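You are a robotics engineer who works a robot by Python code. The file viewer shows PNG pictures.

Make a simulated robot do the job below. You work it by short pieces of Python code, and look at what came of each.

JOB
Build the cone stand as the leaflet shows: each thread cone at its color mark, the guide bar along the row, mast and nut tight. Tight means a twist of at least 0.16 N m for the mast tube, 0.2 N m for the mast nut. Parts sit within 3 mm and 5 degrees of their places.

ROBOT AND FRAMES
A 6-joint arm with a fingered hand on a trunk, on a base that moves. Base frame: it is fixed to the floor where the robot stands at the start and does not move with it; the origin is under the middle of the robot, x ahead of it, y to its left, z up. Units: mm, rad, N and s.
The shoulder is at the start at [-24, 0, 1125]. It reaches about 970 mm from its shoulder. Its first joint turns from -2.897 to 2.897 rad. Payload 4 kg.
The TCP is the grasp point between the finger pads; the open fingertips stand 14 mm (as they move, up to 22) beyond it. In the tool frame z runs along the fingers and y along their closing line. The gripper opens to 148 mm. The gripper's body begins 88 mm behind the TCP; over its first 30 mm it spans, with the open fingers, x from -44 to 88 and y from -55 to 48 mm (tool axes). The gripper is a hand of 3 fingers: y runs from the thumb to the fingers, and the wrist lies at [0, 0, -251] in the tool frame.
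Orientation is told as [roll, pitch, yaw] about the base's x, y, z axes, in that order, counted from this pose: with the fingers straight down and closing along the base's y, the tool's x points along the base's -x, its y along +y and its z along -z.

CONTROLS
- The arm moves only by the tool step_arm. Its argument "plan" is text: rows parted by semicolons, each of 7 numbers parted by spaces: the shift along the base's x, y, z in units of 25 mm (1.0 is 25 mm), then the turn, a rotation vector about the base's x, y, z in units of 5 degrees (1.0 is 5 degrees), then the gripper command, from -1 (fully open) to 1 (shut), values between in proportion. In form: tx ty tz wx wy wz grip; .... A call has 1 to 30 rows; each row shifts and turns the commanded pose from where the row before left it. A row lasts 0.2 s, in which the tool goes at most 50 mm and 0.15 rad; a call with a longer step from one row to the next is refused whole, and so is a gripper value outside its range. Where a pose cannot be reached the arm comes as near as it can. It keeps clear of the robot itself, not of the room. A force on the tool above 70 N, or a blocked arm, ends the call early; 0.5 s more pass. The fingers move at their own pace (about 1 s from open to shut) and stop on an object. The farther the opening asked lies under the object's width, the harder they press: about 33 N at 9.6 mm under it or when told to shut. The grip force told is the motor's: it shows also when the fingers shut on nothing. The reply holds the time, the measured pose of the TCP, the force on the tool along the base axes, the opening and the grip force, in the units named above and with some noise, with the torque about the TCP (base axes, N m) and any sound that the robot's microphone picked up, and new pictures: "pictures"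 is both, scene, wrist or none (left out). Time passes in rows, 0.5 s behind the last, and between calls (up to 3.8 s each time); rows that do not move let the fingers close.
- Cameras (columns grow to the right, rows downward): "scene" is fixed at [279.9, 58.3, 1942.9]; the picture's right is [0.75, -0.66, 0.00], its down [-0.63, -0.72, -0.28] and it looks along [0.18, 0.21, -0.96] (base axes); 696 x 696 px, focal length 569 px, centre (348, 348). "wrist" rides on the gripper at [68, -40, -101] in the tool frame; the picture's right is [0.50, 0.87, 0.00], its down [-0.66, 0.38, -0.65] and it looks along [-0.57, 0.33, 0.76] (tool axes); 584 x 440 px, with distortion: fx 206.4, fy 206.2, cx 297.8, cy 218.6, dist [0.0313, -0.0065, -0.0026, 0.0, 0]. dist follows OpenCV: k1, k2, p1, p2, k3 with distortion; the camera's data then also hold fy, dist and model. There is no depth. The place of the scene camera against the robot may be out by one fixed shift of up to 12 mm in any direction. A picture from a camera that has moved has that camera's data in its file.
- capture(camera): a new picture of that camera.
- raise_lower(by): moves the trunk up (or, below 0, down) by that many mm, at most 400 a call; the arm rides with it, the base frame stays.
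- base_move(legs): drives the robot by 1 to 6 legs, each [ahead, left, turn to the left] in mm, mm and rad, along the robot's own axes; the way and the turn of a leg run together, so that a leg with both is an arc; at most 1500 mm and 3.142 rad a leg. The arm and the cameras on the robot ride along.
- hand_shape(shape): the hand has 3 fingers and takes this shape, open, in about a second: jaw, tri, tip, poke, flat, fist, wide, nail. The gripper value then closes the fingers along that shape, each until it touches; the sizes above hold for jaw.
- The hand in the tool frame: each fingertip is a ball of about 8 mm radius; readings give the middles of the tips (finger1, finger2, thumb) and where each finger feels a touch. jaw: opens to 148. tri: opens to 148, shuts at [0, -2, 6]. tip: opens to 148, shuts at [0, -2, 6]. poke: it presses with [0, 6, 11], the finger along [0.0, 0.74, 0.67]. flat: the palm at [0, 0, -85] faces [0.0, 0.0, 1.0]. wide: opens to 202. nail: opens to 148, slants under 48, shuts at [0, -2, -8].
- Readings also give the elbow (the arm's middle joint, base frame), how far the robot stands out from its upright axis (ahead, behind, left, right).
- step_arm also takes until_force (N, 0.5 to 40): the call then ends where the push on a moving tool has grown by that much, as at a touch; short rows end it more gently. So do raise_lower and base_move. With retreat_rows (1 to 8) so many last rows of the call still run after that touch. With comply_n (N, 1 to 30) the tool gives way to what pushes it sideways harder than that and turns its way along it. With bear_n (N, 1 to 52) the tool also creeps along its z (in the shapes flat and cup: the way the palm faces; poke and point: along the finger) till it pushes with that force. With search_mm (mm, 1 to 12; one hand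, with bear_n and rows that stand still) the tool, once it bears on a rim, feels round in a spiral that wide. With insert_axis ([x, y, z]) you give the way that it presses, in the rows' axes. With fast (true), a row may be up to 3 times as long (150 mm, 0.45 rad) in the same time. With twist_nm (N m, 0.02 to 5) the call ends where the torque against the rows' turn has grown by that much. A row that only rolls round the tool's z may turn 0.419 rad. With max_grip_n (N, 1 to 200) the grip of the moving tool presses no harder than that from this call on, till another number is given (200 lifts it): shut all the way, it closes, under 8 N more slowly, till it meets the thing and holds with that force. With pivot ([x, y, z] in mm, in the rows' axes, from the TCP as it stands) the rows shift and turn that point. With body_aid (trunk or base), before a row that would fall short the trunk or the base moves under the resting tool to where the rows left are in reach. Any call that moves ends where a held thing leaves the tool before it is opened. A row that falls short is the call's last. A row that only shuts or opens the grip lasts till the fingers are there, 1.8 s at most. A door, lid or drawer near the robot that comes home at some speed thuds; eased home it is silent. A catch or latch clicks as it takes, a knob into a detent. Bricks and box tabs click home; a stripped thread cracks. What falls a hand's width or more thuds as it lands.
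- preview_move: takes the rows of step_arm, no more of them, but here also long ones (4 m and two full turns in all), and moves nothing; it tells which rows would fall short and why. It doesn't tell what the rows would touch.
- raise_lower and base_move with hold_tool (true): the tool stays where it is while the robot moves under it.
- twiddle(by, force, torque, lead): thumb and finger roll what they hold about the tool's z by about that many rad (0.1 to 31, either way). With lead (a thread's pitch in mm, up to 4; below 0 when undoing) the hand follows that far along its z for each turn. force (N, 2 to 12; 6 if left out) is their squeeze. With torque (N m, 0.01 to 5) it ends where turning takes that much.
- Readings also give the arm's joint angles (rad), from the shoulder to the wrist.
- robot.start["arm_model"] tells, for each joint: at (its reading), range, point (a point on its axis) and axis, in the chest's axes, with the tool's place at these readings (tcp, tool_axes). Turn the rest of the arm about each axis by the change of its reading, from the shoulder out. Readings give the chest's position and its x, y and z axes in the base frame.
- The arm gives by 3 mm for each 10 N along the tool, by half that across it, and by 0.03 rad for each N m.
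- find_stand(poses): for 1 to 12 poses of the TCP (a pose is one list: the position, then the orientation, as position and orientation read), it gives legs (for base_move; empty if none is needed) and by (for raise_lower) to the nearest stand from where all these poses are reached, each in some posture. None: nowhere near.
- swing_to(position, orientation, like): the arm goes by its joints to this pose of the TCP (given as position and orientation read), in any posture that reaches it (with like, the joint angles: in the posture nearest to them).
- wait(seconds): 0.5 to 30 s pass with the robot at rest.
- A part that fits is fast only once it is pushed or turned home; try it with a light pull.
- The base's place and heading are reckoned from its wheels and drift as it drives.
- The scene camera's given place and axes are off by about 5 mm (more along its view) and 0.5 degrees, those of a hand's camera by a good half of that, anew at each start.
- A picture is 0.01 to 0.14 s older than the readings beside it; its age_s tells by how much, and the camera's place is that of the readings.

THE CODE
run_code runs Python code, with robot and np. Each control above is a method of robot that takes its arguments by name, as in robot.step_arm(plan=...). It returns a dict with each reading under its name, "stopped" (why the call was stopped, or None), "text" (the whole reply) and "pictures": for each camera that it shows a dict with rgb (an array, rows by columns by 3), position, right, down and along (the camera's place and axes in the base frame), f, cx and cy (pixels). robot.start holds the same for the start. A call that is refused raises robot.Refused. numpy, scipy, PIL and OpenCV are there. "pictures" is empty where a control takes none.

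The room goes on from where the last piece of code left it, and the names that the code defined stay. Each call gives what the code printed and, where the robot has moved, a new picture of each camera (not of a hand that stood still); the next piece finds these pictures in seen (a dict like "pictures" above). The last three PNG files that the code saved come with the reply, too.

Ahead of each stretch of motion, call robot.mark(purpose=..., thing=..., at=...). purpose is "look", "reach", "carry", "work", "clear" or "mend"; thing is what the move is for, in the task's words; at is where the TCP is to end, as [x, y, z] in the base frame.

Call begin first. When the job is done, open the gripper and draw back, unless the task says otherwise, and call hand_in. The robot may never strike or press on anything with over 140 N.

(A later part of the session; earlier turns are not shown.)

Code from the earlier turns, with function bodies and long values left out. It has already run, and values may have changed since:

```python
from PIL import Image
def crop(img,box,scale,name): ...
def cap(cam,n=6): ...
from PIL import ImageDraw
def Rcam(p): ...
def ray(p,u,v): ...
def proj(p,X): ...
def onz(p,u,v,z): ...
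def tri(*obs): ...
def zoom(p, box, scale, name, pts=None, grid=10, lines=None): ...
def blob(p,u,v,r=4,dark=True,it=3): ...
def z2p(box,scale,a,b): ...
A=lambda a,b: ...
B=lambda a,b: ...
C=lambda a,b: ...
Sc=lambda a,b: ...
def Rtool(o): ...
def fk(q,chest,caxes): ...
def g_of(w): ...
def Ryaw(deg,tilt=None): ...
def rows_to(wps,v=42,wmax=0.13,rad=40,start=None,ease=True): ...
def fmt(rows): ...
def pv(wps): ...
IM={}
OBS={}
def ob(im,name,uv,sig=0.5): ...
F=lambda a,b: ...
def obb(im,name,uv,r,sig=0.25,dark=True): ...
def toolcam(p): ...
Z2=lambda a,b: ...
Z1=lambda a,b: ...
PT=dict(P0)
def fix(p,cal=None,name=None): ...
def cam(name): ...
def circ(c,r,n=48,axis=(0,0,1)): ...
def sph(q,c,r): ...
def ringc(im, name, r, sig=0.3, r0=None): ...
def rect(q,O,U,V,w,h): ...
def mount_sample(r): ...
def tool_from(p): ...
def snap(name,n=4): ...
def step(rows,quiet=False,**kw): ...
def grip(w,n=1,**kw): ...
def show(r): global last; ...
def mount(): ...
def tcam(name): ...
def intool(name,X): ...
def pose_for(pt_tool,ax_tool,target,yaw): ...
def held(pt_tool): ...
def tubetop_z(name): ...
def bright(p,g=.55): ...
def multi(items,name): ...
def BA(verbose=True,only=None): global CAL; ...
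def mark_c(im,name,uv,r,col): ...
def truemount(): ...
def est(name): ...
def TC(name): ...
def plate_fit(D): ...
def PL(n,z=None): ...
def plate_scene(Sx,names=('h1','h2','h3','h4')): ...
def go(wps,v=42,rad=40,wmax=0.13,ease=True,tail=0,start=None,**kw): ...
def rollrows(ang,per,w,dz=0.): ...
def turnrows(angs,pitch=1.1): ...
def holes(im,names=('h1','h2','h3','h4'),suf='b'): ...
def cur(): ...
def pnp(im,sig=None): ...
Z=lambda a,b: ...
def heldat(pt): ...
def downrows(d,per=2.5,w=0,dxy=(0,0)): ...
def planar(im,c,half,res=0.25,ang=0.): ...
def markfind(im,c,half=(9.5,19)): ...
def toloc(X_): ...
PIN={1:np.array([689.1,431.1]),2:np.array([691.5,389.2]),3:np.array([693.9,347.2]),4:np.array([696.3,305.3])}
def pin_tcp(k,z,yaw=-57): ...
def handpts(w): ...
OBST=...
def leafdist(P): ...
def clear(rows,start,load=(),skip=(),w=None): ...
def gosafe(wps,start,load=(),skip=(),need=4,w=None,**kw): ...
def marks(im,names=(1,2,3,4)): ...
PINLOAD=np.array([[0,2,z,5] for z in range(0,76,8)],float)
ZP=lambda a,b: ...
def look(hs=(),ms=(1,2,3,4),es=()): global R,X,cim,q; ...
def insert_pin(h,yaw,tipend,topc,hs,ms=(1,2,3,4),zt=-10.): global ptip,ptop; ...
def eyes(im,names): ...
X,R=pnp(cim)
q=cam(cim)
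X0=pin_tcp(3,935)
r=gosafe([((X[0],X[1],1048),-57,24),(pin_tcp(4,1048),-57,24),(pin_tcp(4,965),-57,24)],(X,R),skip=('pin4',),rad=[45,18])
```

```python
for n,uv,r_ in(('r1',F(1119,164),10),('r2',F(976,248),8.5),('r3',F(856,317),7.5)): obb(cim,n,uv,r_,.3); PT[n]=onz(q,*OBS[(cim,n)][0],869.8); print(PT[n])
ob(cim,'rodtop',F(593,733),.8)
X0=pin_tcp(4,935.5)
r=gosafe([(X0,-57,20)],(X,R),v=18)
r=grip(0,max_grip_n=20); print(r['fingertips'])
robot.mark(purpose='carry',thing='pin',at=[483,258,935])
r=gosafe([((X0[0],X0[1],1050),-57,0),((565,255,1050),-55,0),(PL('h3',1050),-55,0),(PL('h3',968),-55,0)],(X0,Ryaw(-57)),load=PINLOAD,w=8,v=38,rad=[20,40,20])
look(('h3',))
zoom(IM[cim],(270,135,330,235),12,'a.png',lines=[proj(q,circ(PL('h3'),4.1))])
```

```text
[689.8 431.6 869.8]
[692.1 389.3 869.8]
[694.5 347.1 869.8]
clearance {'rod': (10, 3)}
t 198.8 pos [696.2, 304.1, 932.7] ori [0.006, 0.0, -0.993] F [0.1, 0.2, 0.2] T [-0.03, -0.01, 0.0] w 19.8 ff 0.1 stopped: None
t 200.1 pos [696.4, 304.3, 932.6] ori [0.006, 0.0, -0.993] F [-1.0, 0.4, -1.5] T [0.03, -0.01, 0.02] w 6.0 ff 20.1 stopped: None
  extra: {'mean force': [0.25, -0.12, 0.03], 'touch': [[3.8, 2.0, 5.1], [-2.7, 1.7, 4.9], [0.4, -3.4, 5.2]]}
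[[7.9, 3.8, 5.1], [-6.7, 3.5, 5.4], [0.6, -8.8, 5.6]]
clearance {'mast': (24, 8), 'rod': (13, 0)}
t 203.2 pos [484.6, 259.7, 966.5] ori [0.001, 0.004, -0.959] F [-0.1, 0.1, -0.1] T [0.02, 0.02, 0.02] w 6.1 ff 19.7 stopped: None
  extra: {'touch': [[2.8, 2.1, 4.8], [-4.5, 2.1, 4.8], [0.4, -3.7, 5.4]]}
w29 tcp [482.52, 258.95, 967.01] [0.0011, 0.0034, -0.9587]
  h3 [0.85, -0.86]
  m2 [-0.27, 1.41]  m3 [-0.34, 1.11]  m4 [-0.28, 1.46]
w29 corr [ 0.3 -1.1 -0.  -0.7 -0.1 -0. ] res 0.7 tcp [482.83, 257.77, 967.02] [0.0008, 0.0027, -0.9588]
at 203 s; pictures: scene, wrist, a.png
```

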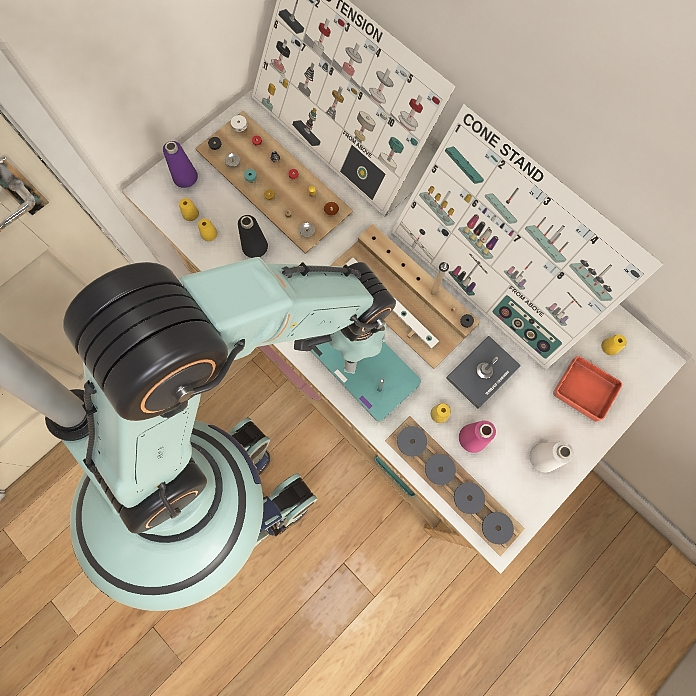

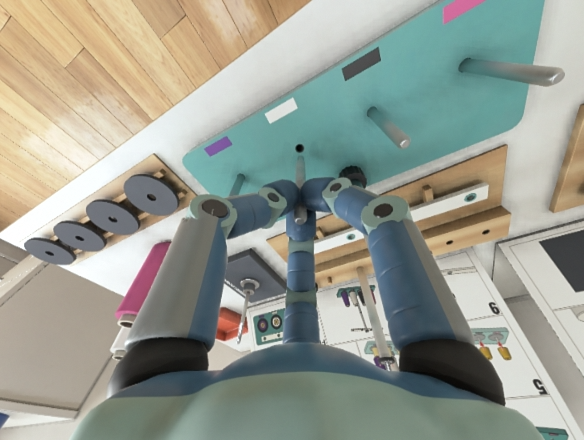

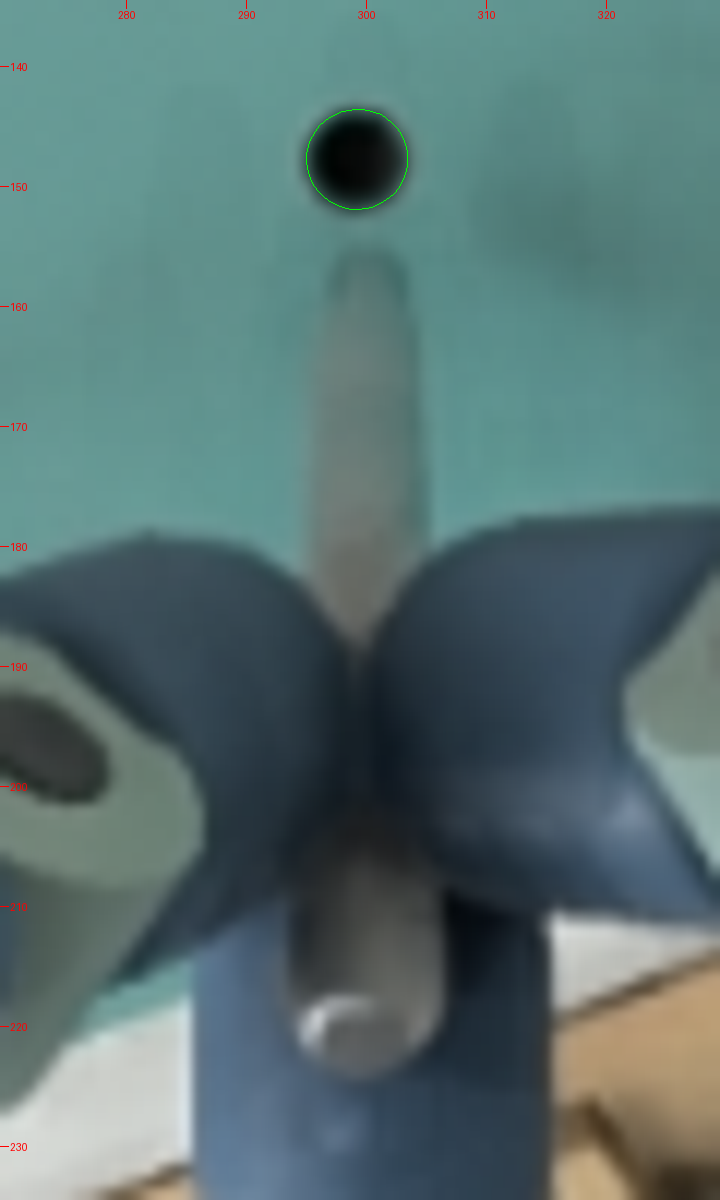

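```python
insert_pin('h3',-55,(370,245),(362,1042),(),zt=-9.8)
```

```text
tip [-0.4  1.4 75.3] top [-1.8  0.8 -9.8]
clearance {'mast': (21, 3)}
t 204.3 pos [484.8, 259.9, 947.7] ori [-0.002, -0.015, -0.958] F [-0.2, 0.3, -0.4] T [-0.02, -0.01, 0.04] w 6.1 ff 19.7 stopped: None
  extra: {'touch': [[3.2, 1.9, 4.7], [-4.1, 0.5, 5.4], [-0.4, -3.3, 6.0]]}
w30 tcp [482.5, 258.96, 950.67] [-0.0038, -0.0147, -0.9577]
  m2 [0.83, 0.13]  m3 [0.78, -0.4]  m4 [0.81, -0.22]
w30 corr [-0.6  0.1 -0.5 -0.1  0.3 -0. ] res 0.9 tcp [481.83, 259.02, 950.15] [-0.0041, -0.0147, -0.9577]
tip err [0.6 0.3 4.6] top err [ 0.5  0.1 89.7]
t 206.9 pos [484.3, 259.1, 930.8] ori [-0.002, -0.015, -0.958] F [0.4, -0.9, 3.7] T [0.01, 0.04, -0.03] w 6.5 ff 19.9 stopped: stopped in row 10: the force on the tool changed by as much as was asked; the commanded pose now lies on the row's line, as far along as the tool got
  extra: {'touch': [[3.3, 2.4, 5.1], [-4.0, 0.9, 4.5], [0.4, -3.9, 3.6]], 'heard': 'snap', 'stopped in row 10': "the force on the tool changed by as much as was asked; the commanded pose now lies on the row's line, as far along as the tool got"}
w31 tcp [482.58, 258.52, 932.07] [-0.003, -0.0157, -0.9592]
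  m2 [0.62, -0.08]  m3 [0.43, -0.26]  m4 [0.36, 0.25]
w31 corr [-0.5  0.1  0.2 -0.3  0.2  0.5] res 0.9 tcp [482.05, 258.66, 932.27] [-0.0033, -0.0159, -0.9587]
tip err [  0.9  -0.1 -13.3] top err [ 0.7 -0.2 71.8]
at 207 s; pictures: scene, wrist, a.png
```

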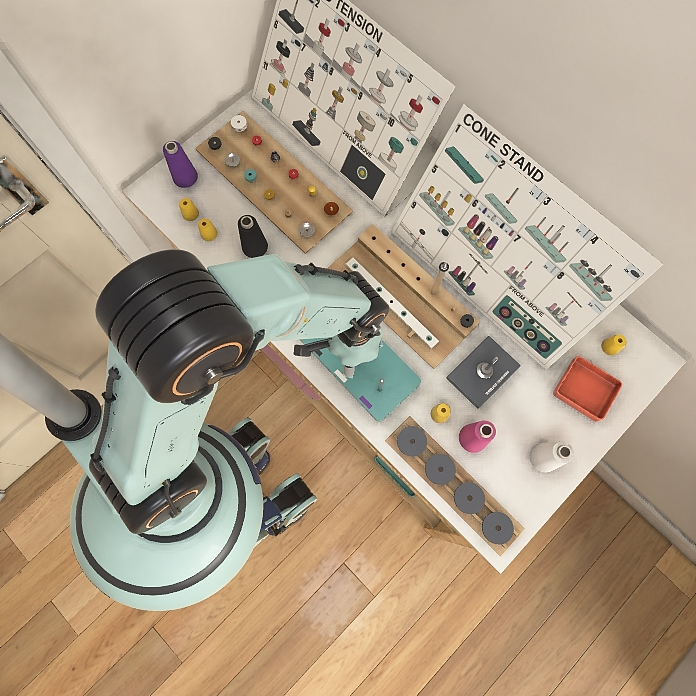

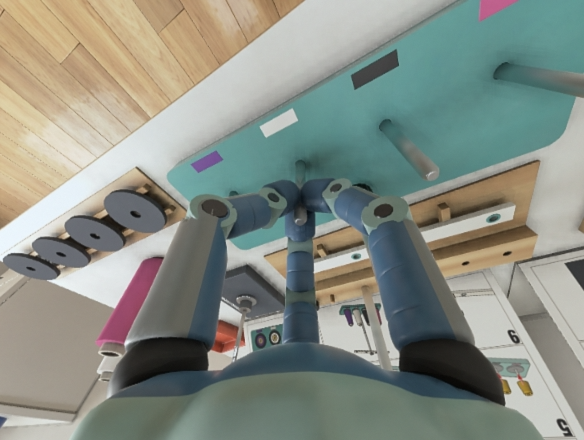

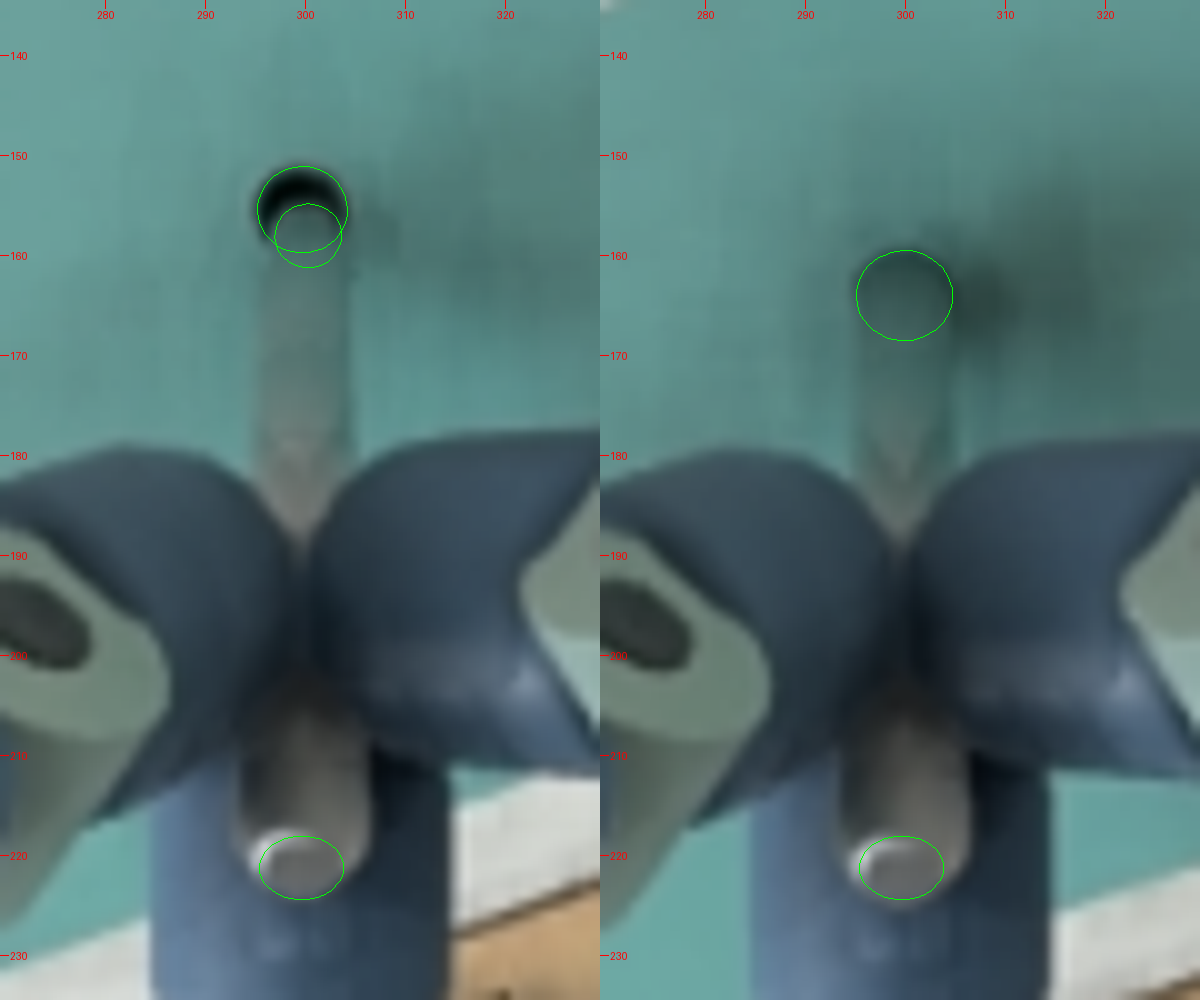

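```python
for im in('w17','w25','w26','w29'):
    qq=cam(im)
    for n in('d1','d2','d3','d4'):
        uv=proj(qq,PT[n]); r_=np.linalg.norm(proj(qq,circ(PT[n],5))-uv,axis=1).max()+2; b=blob(IM[im],*uv,r=r_,it=5); ob(im,n,b,.6); print(im,n,np.round(b-uv,1).tolist(),end='; ')
    print()
def rimfit(im,c,r0=29.5,z=None):
    pass
ims=[]
for im in('w25','w11','s'):
    img,_,_=planar(im,[470,20,865],(60,110),.2); ims.append(img.astype(np.uint8))
o=Image.fromarray(np.hstack(ims)); d=ImageDraw.Draw(o)
for k in range(3):
    for n in('d1','d2'):
        x=(PT[n][0]-410)*5+601*k; y=(PT[n][1]+90)*5; d.ellipse([x-150,y-150,x+150,y+150],outline=(0,255,0)); d.ellipse([x-25,y-25,x+25,y+25],outline=(0,255,0))
o.save('a.png'); print([PT[n] for n in('d1','d2','d3','d4')])
zoom(IM['w31'],(0,150,200,290),8,'b.png'); zoom(IM['w11'],(470,10,584,150),8,'c.png')
```

```text
w17 d1 [0.1, -0.3]; w17 d2 [0.4, -0.1]; w17 d3 [0.2, -0.3]; w17 d4 [0.4, -0.4]; 
w25 d1 [-0.0, -0.5]; w25 d2 [-0.6, 0.1]; w25 d3 [-0.9, -0.0]; w25 d4 [-1.0, -0.3]; 
w26 d1 [0.1, -0.6]; w26 d2 [-0.5, -0.0]; w26 d3 [-0.4, -0.1]; w26 d4 [-0.3, -0.4]; 
w29 d1 [-0.1, -0.2]; w29 d2 [-0.0, 0.2]; w29 d3 [-0.1, -0.1]; w29 d4 [0.1, -0.3]; 
[array([465.2,  75.3, 866.5]), array([469.1,   4. , 866.5]), array([473.1, -67.8, 866.6]), array([ 475. , -138.7,  866.5])]
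at 207 s; pictures: a.png, b.png, c.png
```

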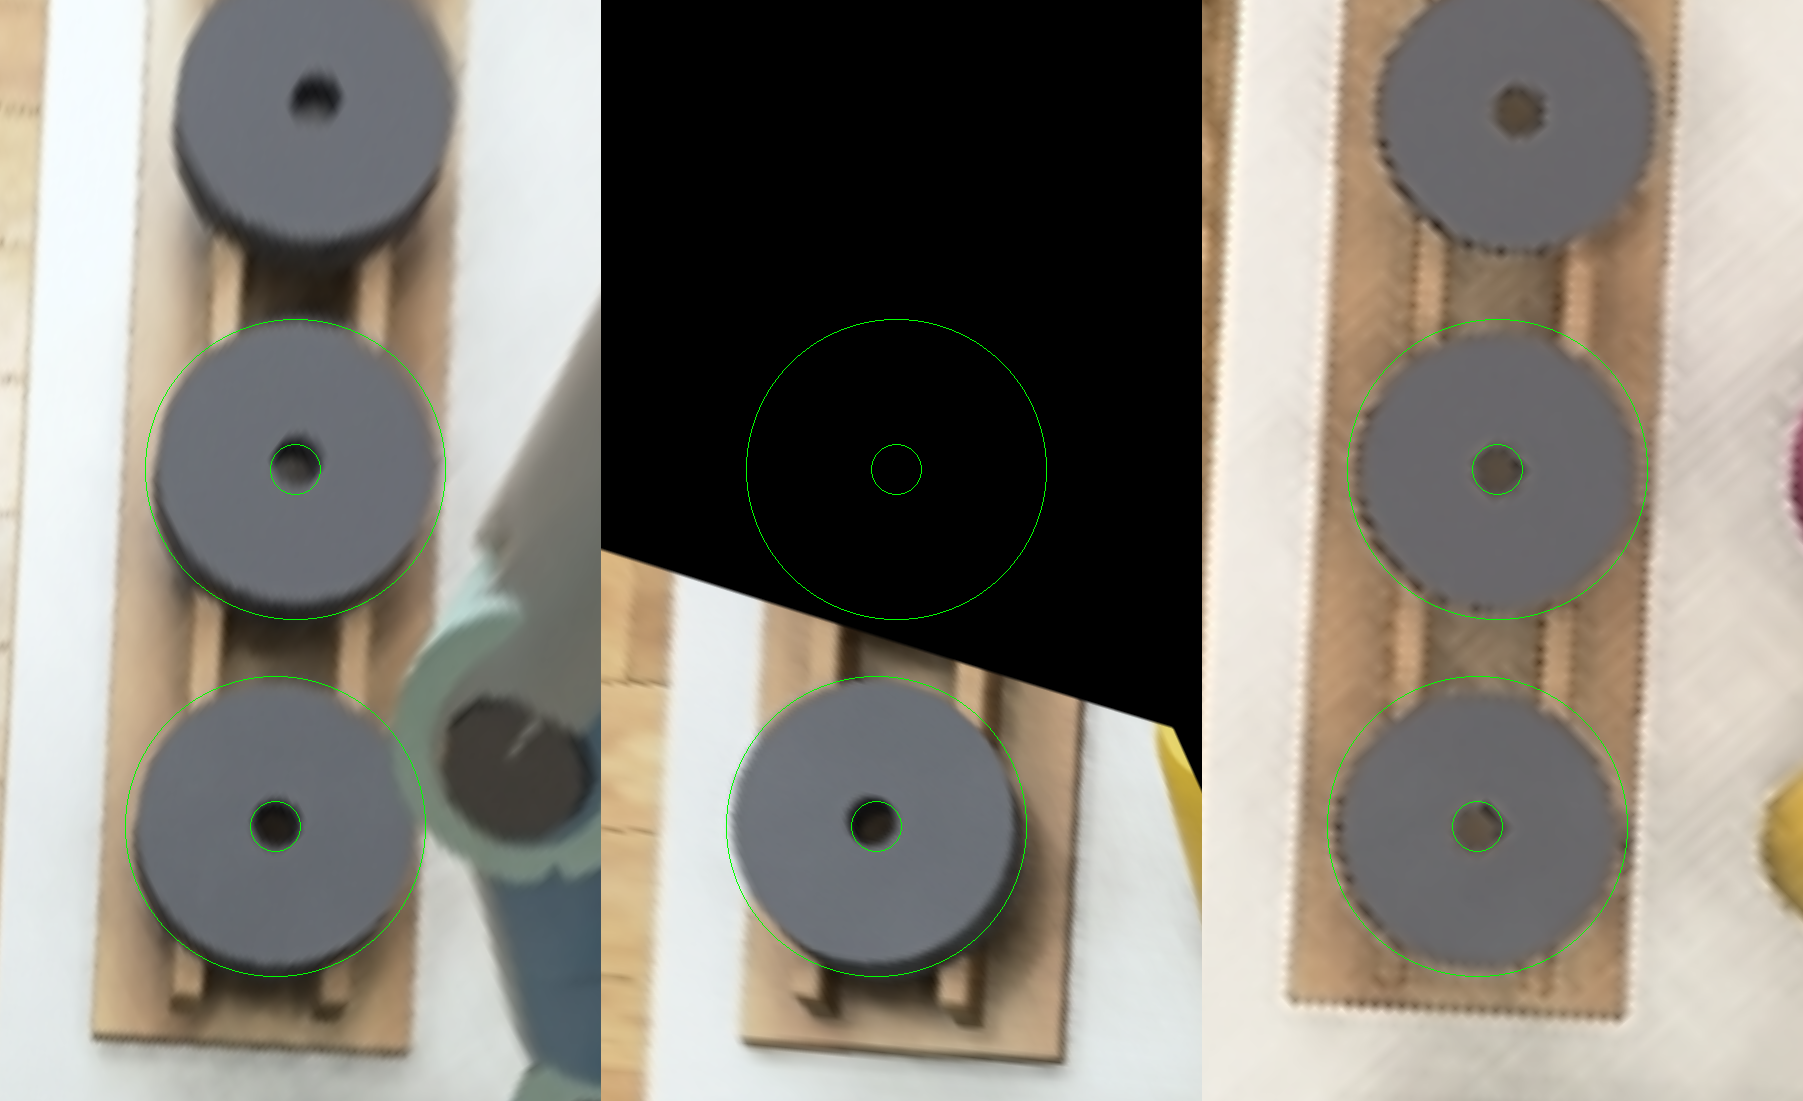

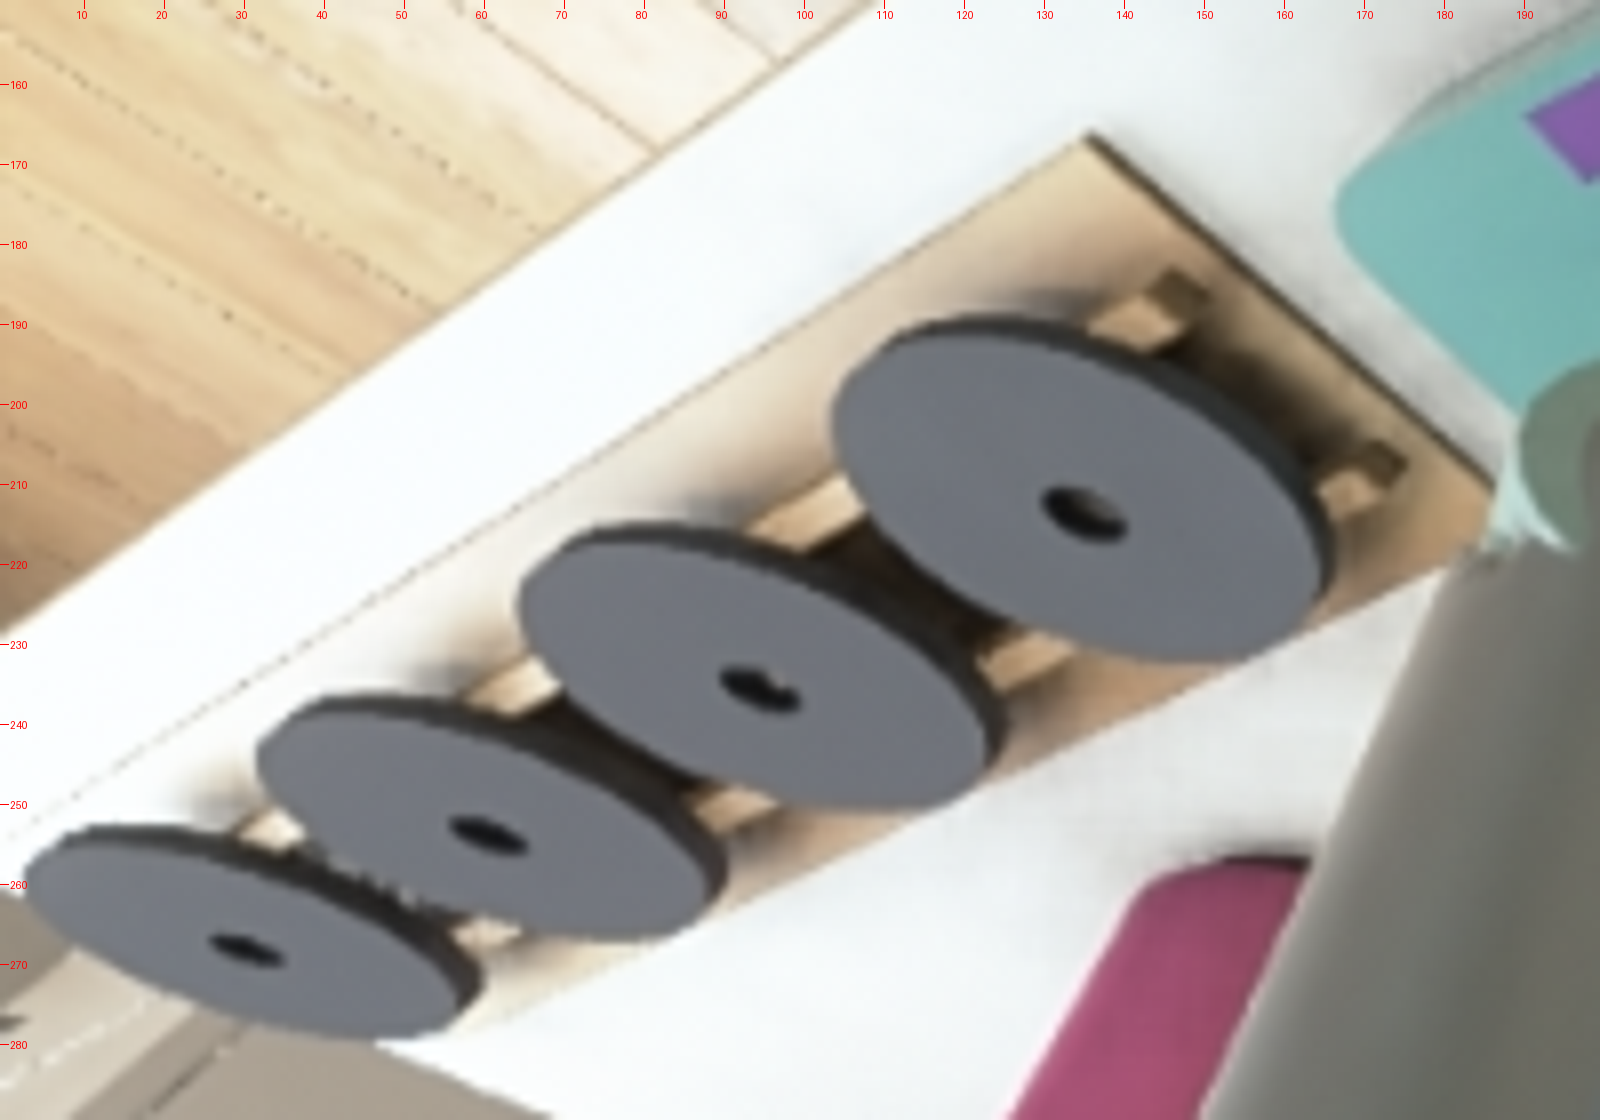

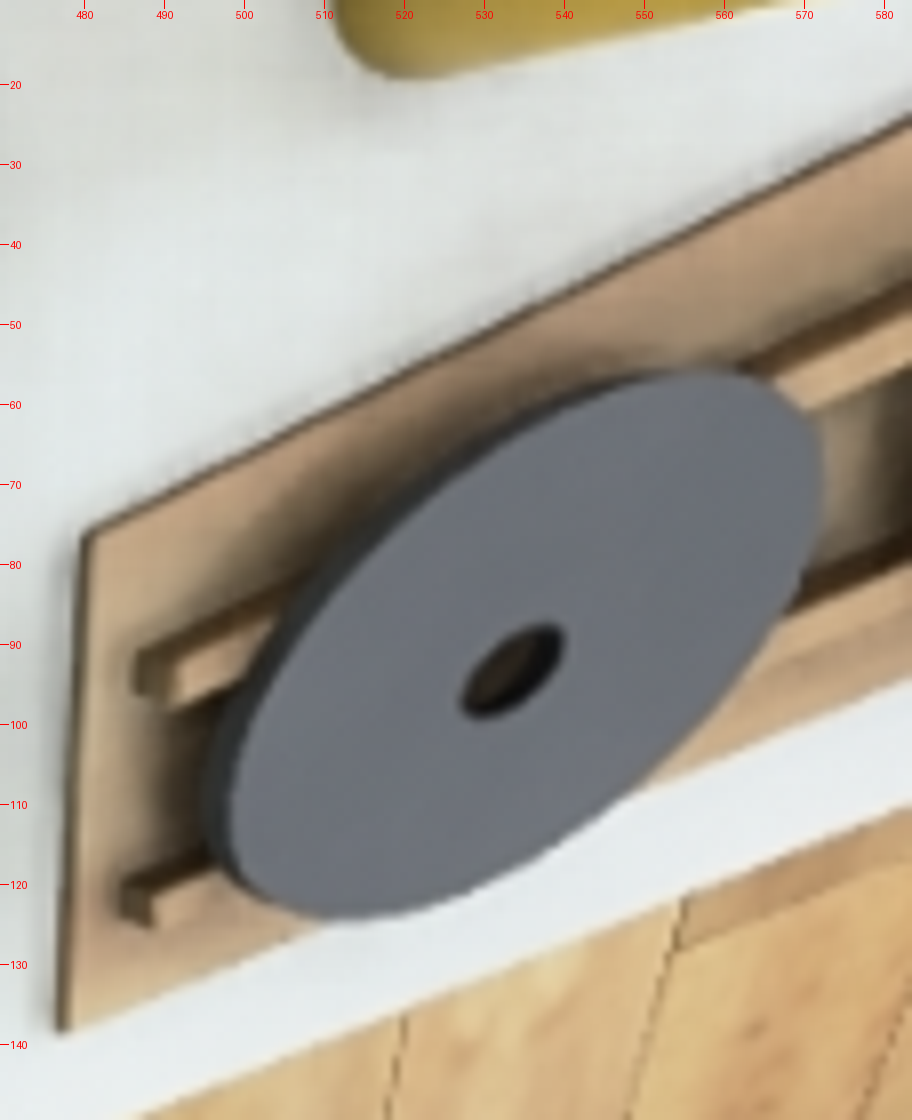

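```python
OBST['pin3']=(*PL('h3')[:2],4,945)
OBST['y3']=(543,79.5,19,895); OBST['pink']=(556,4.5,23,962); OBST['white']=(630,-108,23,962)
robot.mark(purpose='clear',thing='pin',at=[482,258,985])
r=grip(22)
robot.mark(purpose='reach',thing='disc',at=[465,75,870])
r=gosafe([((X[0],X[1],975),-55,24),((470,215,985),-57,40),((465.2,75.3,975),-57,66),((465.2,75.3,900),-57,68)],(X,R),skip=('pin3',),rad=[15,30,40])
look(ms=(4,)); print(last['fingertips'])
zoom(IM[cim],(150,60,450,280),5,'a.png',lines=[proj(q,circ(PT[n],r_)) for n in('d1','d2') for r_ in(5,28)])
```

```text
t 208.0 pos [481.2, 260.3, 929.4] ori [-0.002, -0.015, -0.958] F [-0.5, 0.7, -1.5] T [0.0, 0.03, -0.04] w 22.6 ff 0.1 stopped: None
  extra: {'mean force': [0.43, -0.26, 1.62]}
clearance {'mast': (12, 0), 'pink': (16, 7), 'pin2': (19, 0), 'pin4': (26, 4), 'y3': (17, 8)}
t 210.2 pos [465.5, 76.3, 897.3] ori [-0.005, 0.0, -0.997] F [1.2, 0.3, 0.0] T [0.0, -0.01, 0.0] w 66.5 ff 0.0 stopped: None
w32 tcp [465.2, 75.69, 898.7] [-0.0037, -0.0006, -0.9948]
  m4 [1.27, 0.32]
w32 corr [-1.  -0.  -0.4 -0.1  0.3  0.1] res 0.1 tcp [464.17, 75.65, 898.26] [-0.0041, -0.0005, -0.9946]
[[36.2, 20.9, 6.7], [-35.5, 20.5, 5.9], [-0.2, -40.9, 5.6]]
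at 210 s; pictures: scene, wrist, a.png
```

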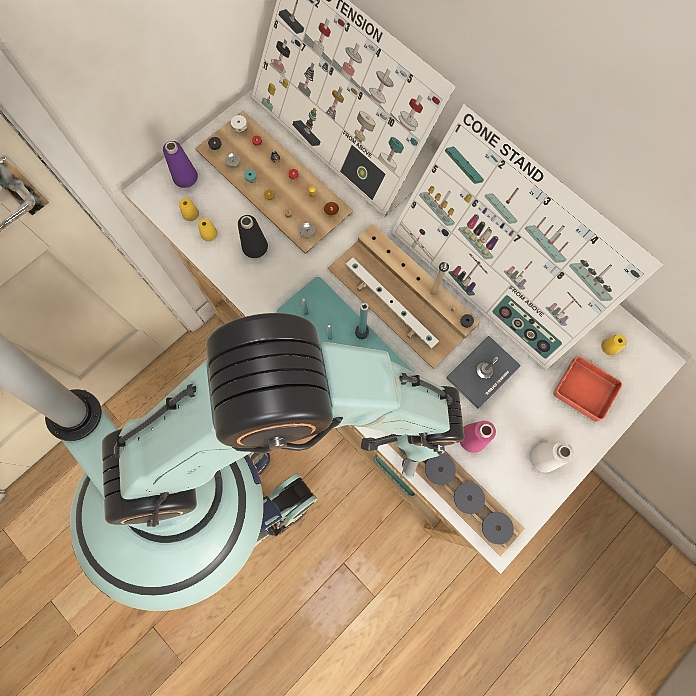

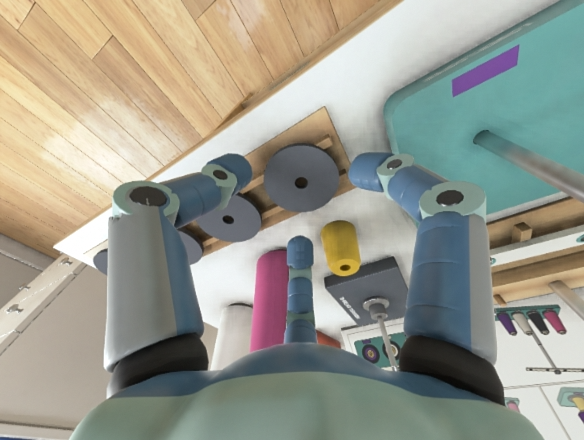

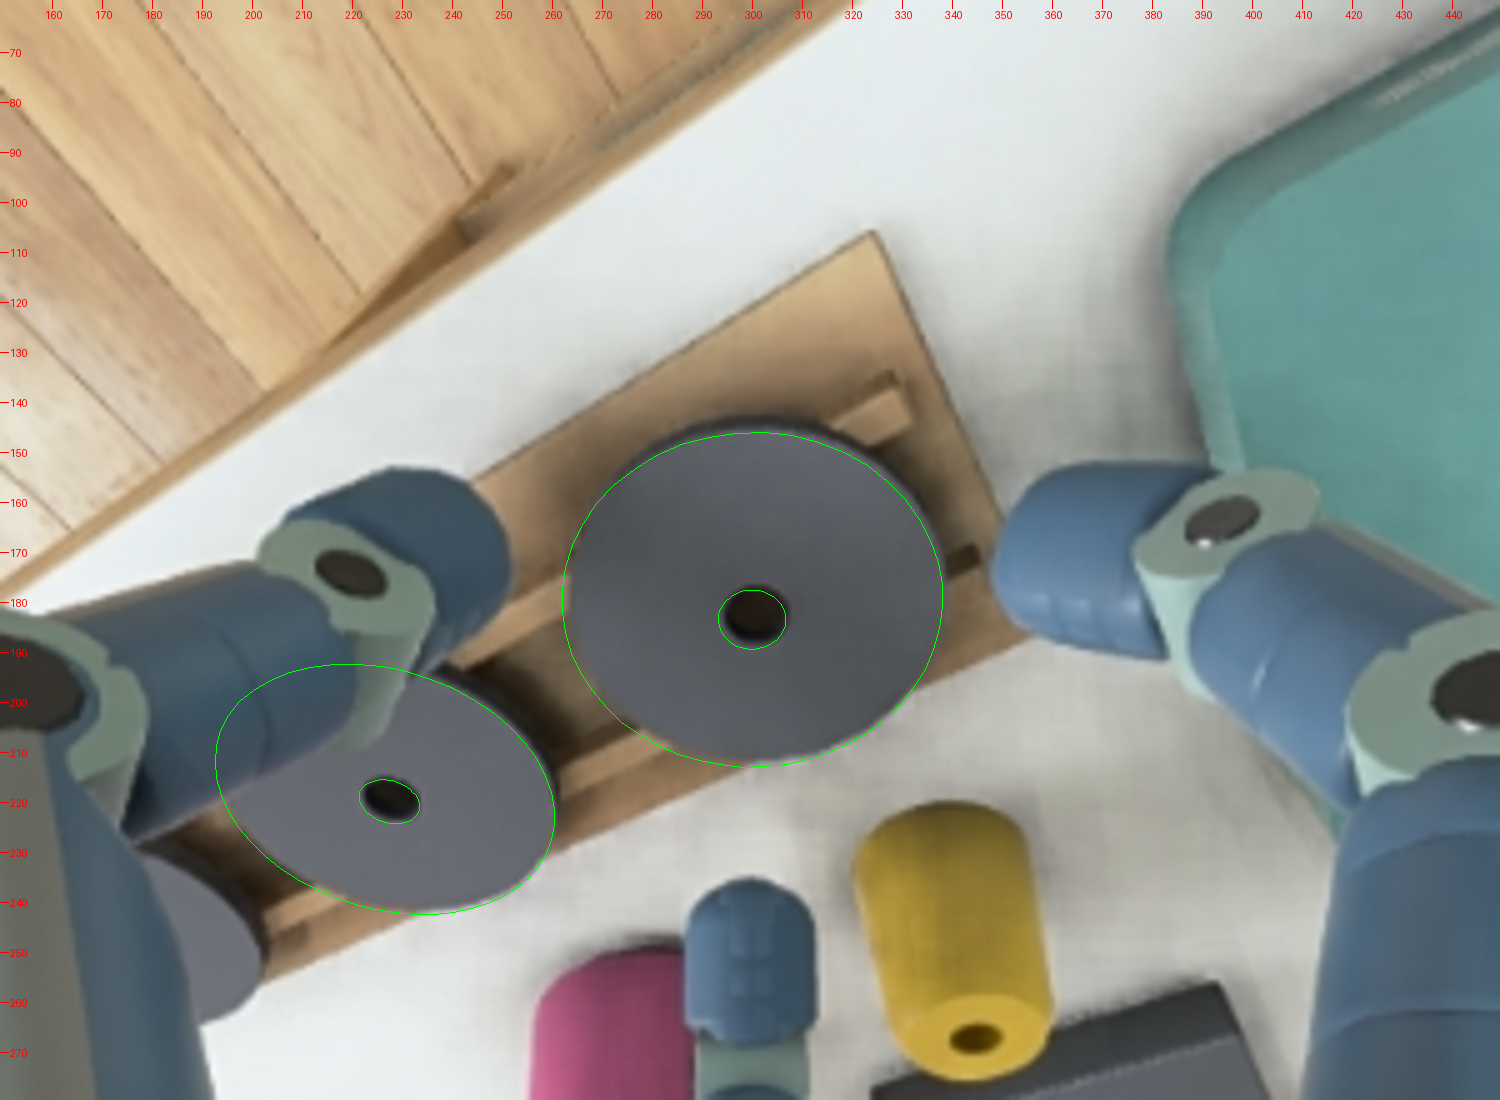

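```python
Z=lambda a,b:z2p((150,60),5,a,b)
ob(cim,'d1',Z(755,614),.4); ob(cim,'d2',Z(390,799),.5); ob(cim,'dtr1',Z(872,232),.5); ob(cim,'y3',Z(975,1039),.5)
ob('w31','dtr1',z2p((0,150),8,1085,139),.5)
for n,uv in(('d1',(1085,514)),('d2',(760,689)),('d3',(488,835)),('d4',(247,951))): ob('w31',n,z2p((0,150),8,*uv),.5)
ob('w11','dtr1',z2p((470,10),8,68,1032),.5); ob('w11','dtr2',z2p((470,10),8,92,543),.5); ob('w11','d1',z2p((470,10),8,512,670),.5)
for n in('d1','d2','dtr1','y3'):
    o=[(cam(k[0]),*v[0]) for k,v in OBS.items() if k[1]==n and k[0] in('w11','w31','w32','w25','w9','w10')]; print(n,tri(*o),PT[n])
PT['dtr1']=tri(*[(cam(k),*OBS[(k,'dtr1')][0]) for k in('w11','w31','w32')])[0]
X,R=pnp(cim); q=cam(cim); D=onz(q,*Z(755,614),866.3); print(D)
rows,_=rows_to([((D[0],D[1],877),-57,68)],v=8,start=(X,R),ease=False); rows+=downrows(14,1.4,68)
r=step(rows,until_force=2); print(r['fingertips'])
look(ms=(4,))
zoom(IM[cim],(150,60,450,280),5,'a.png',lines=[proj(q,circ(D,r_)) for r_ in(5,28)])
```

```text
d1 (array([464.9,  75.5, 865.9]), [0.4, 0.2, 0.5, 0.2]) [465.2  75.3 866.5]
d2 (array([468.7,   3.9, 866.3]), [0.7, 0.3, 0.4]) [469.1   4.  866.5]
dtr1 (array([429.3, 110.2, 852.5]), [0.6, 0.4, 0.3]) [429.6 110.5 852.7]
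y3 (array([542.6,  78.8, 892.5]), [0.2, 0.2, 0.3]) [542.7  78.7 892.7]
w32 corr [-1.1 -0.4  0.2 -0.4  0.2  1.3] res 1.7 tcp [464.12, 75.33, 898.92] [-0.0041, -0.0009, -0.9935]
[464.9  75.6 866.3]
t 213.2 pos [465.9, 78.0, 868.3] ori [-0.005, -0.002, -0.997] F [-0.7, 0.7, 0.3] T [0.0, -0.02, 0.0] w 67.3 ff 0.0 stopped: stopped in row 11: the force on the tool changed by as much as was asked; the commanded pose now lies on the row's line, as far along as the tool got
  extra: {'touch': [None, [-37.7, 17.1, 14.4], None], 'stopped in row 11': "the force on the tool changed by as much as was asked; the commanded pose now lies on the row's line, as far along as the tool got"}
[[36.2, 20.9, 6.7], [-35.5, 20.5, 5.9], [-0.2, -40.9, 5.6]]
w33 tcp [465.62, 75.49, 868.65] [-0.0028, -0.0024, -0.9934]
at 213 s; pictures: scene, wrist, a.png
```

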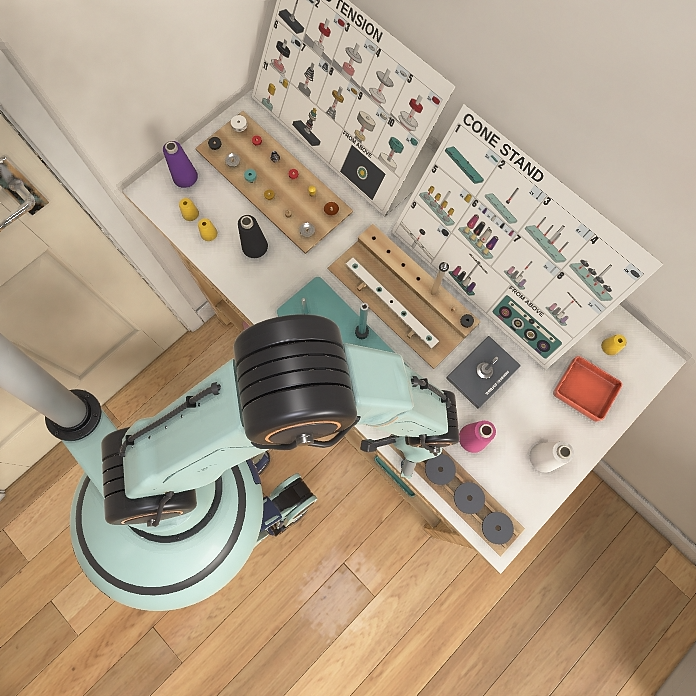

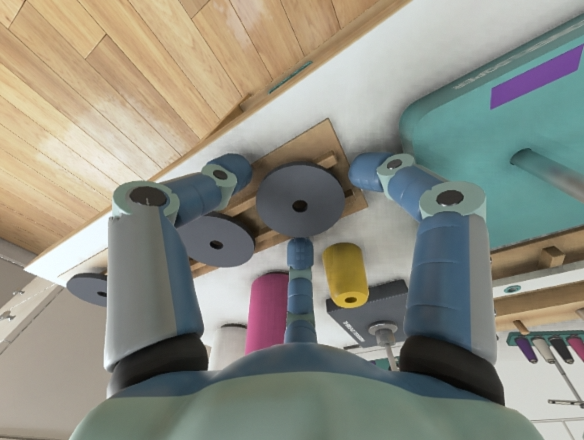

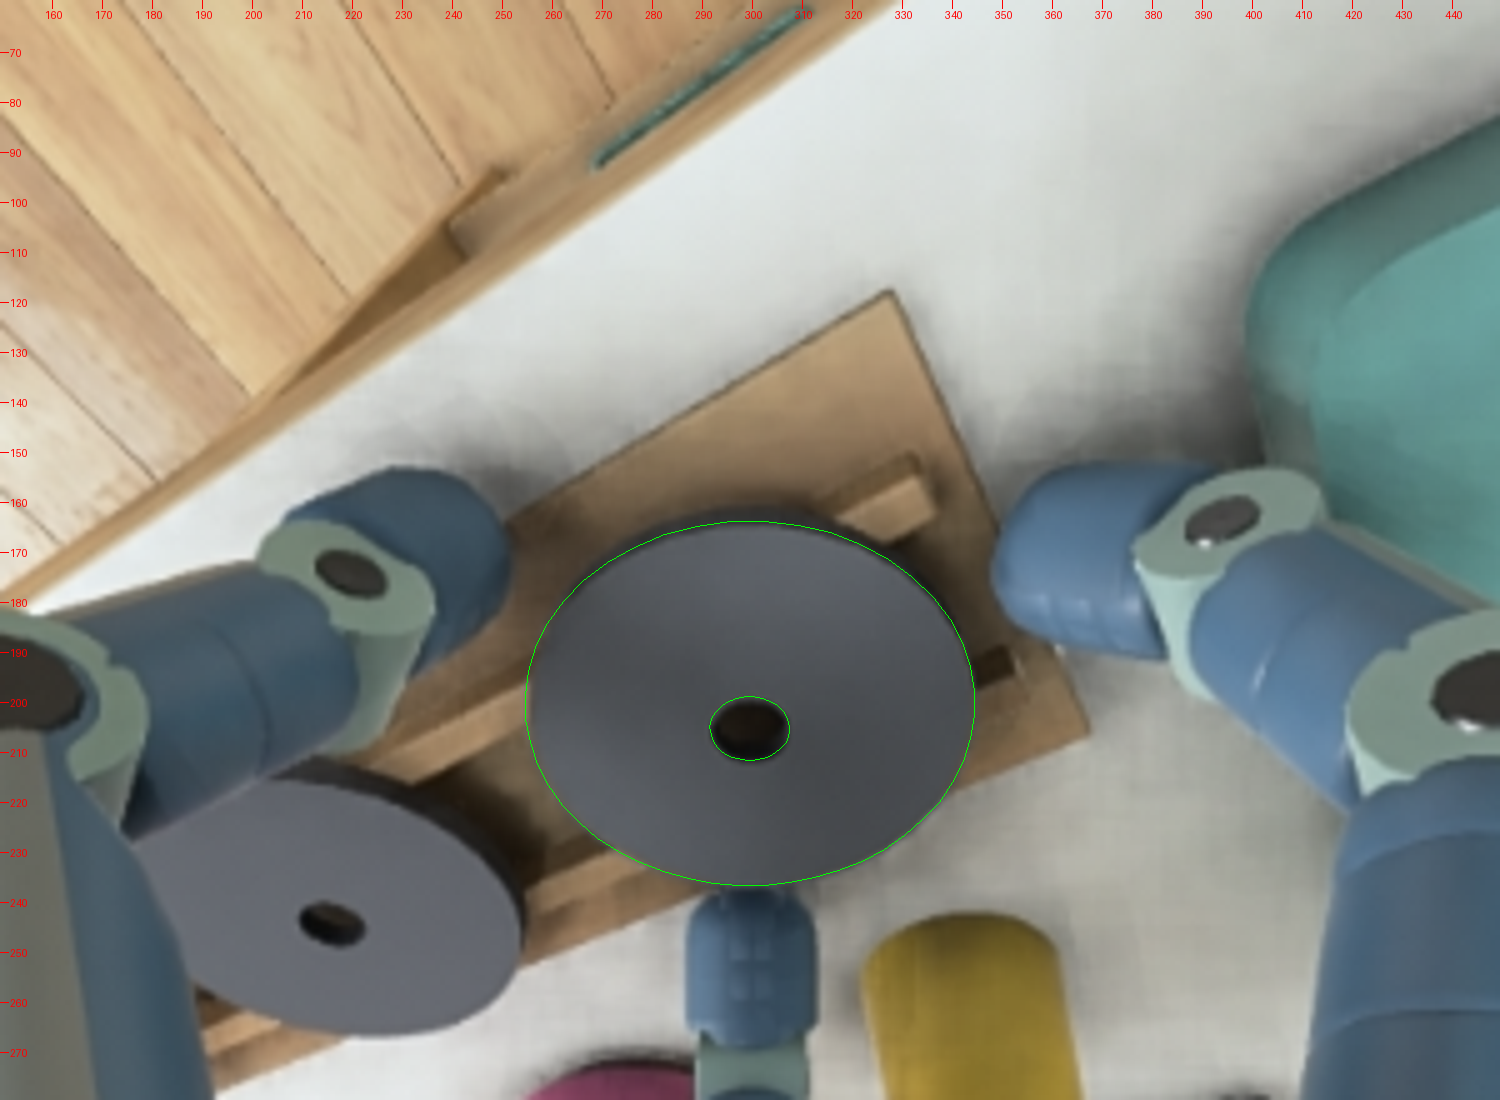

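```python
ob(cim,'dtr1',Z(890,292),.5); ob(cim,'d1',Z(750,731),.4); ob(cim,'d2',Z(332,923),.5); PT['d1']=np.array([464.9,75.6,866.2]); PT['d2']=np.array([468.7,3.9,866.2]); X,R=pnp(cim); ZT=X[2]
r=step([[0,0,2.7/25,0,0,0,g_of(66)],[0,0,0,0,0,0,g_of(40)]],max_grip_n=9); print(r['fingertips'])
look(ms=())
zoom(IM[cim],(200,120,400,280),7,'a.png',lines=[proj(q,circ(PT['d1'],r_)) for r_ in(5,28)])
```

```text
w33 corr [-0.4  0.2  0.3  0.   0.  -0.3] res 0.4 tcp [465.2, 75.67, 868.91] [-0.0029, -0.0023, -0.9937]
t 214.5 pos [466.1, 75.9, 871.3] ori [-0.005, -0.002, -0.997] F [-0.1, -0.7, -0.2] T [0.01, -0.03, -0.01] w 51.2 ff 9.2 stopped: None
  extra: {'touch': [[22.8, 15.3, 6.2], [-23.9, 15.0, 6.6], [-0.2, -25.8, 4.8]]}
[[29.5, 15.6, 6.3], [-29.0, 17.7, 6.4], [0.8, -32.0, 5.1]]
w34 tcp [464.01, 74.49, 872.27] [-0.0038, -0.0018, -0.9933]
at 214 s; pictures: scene, wrist, a.png
```

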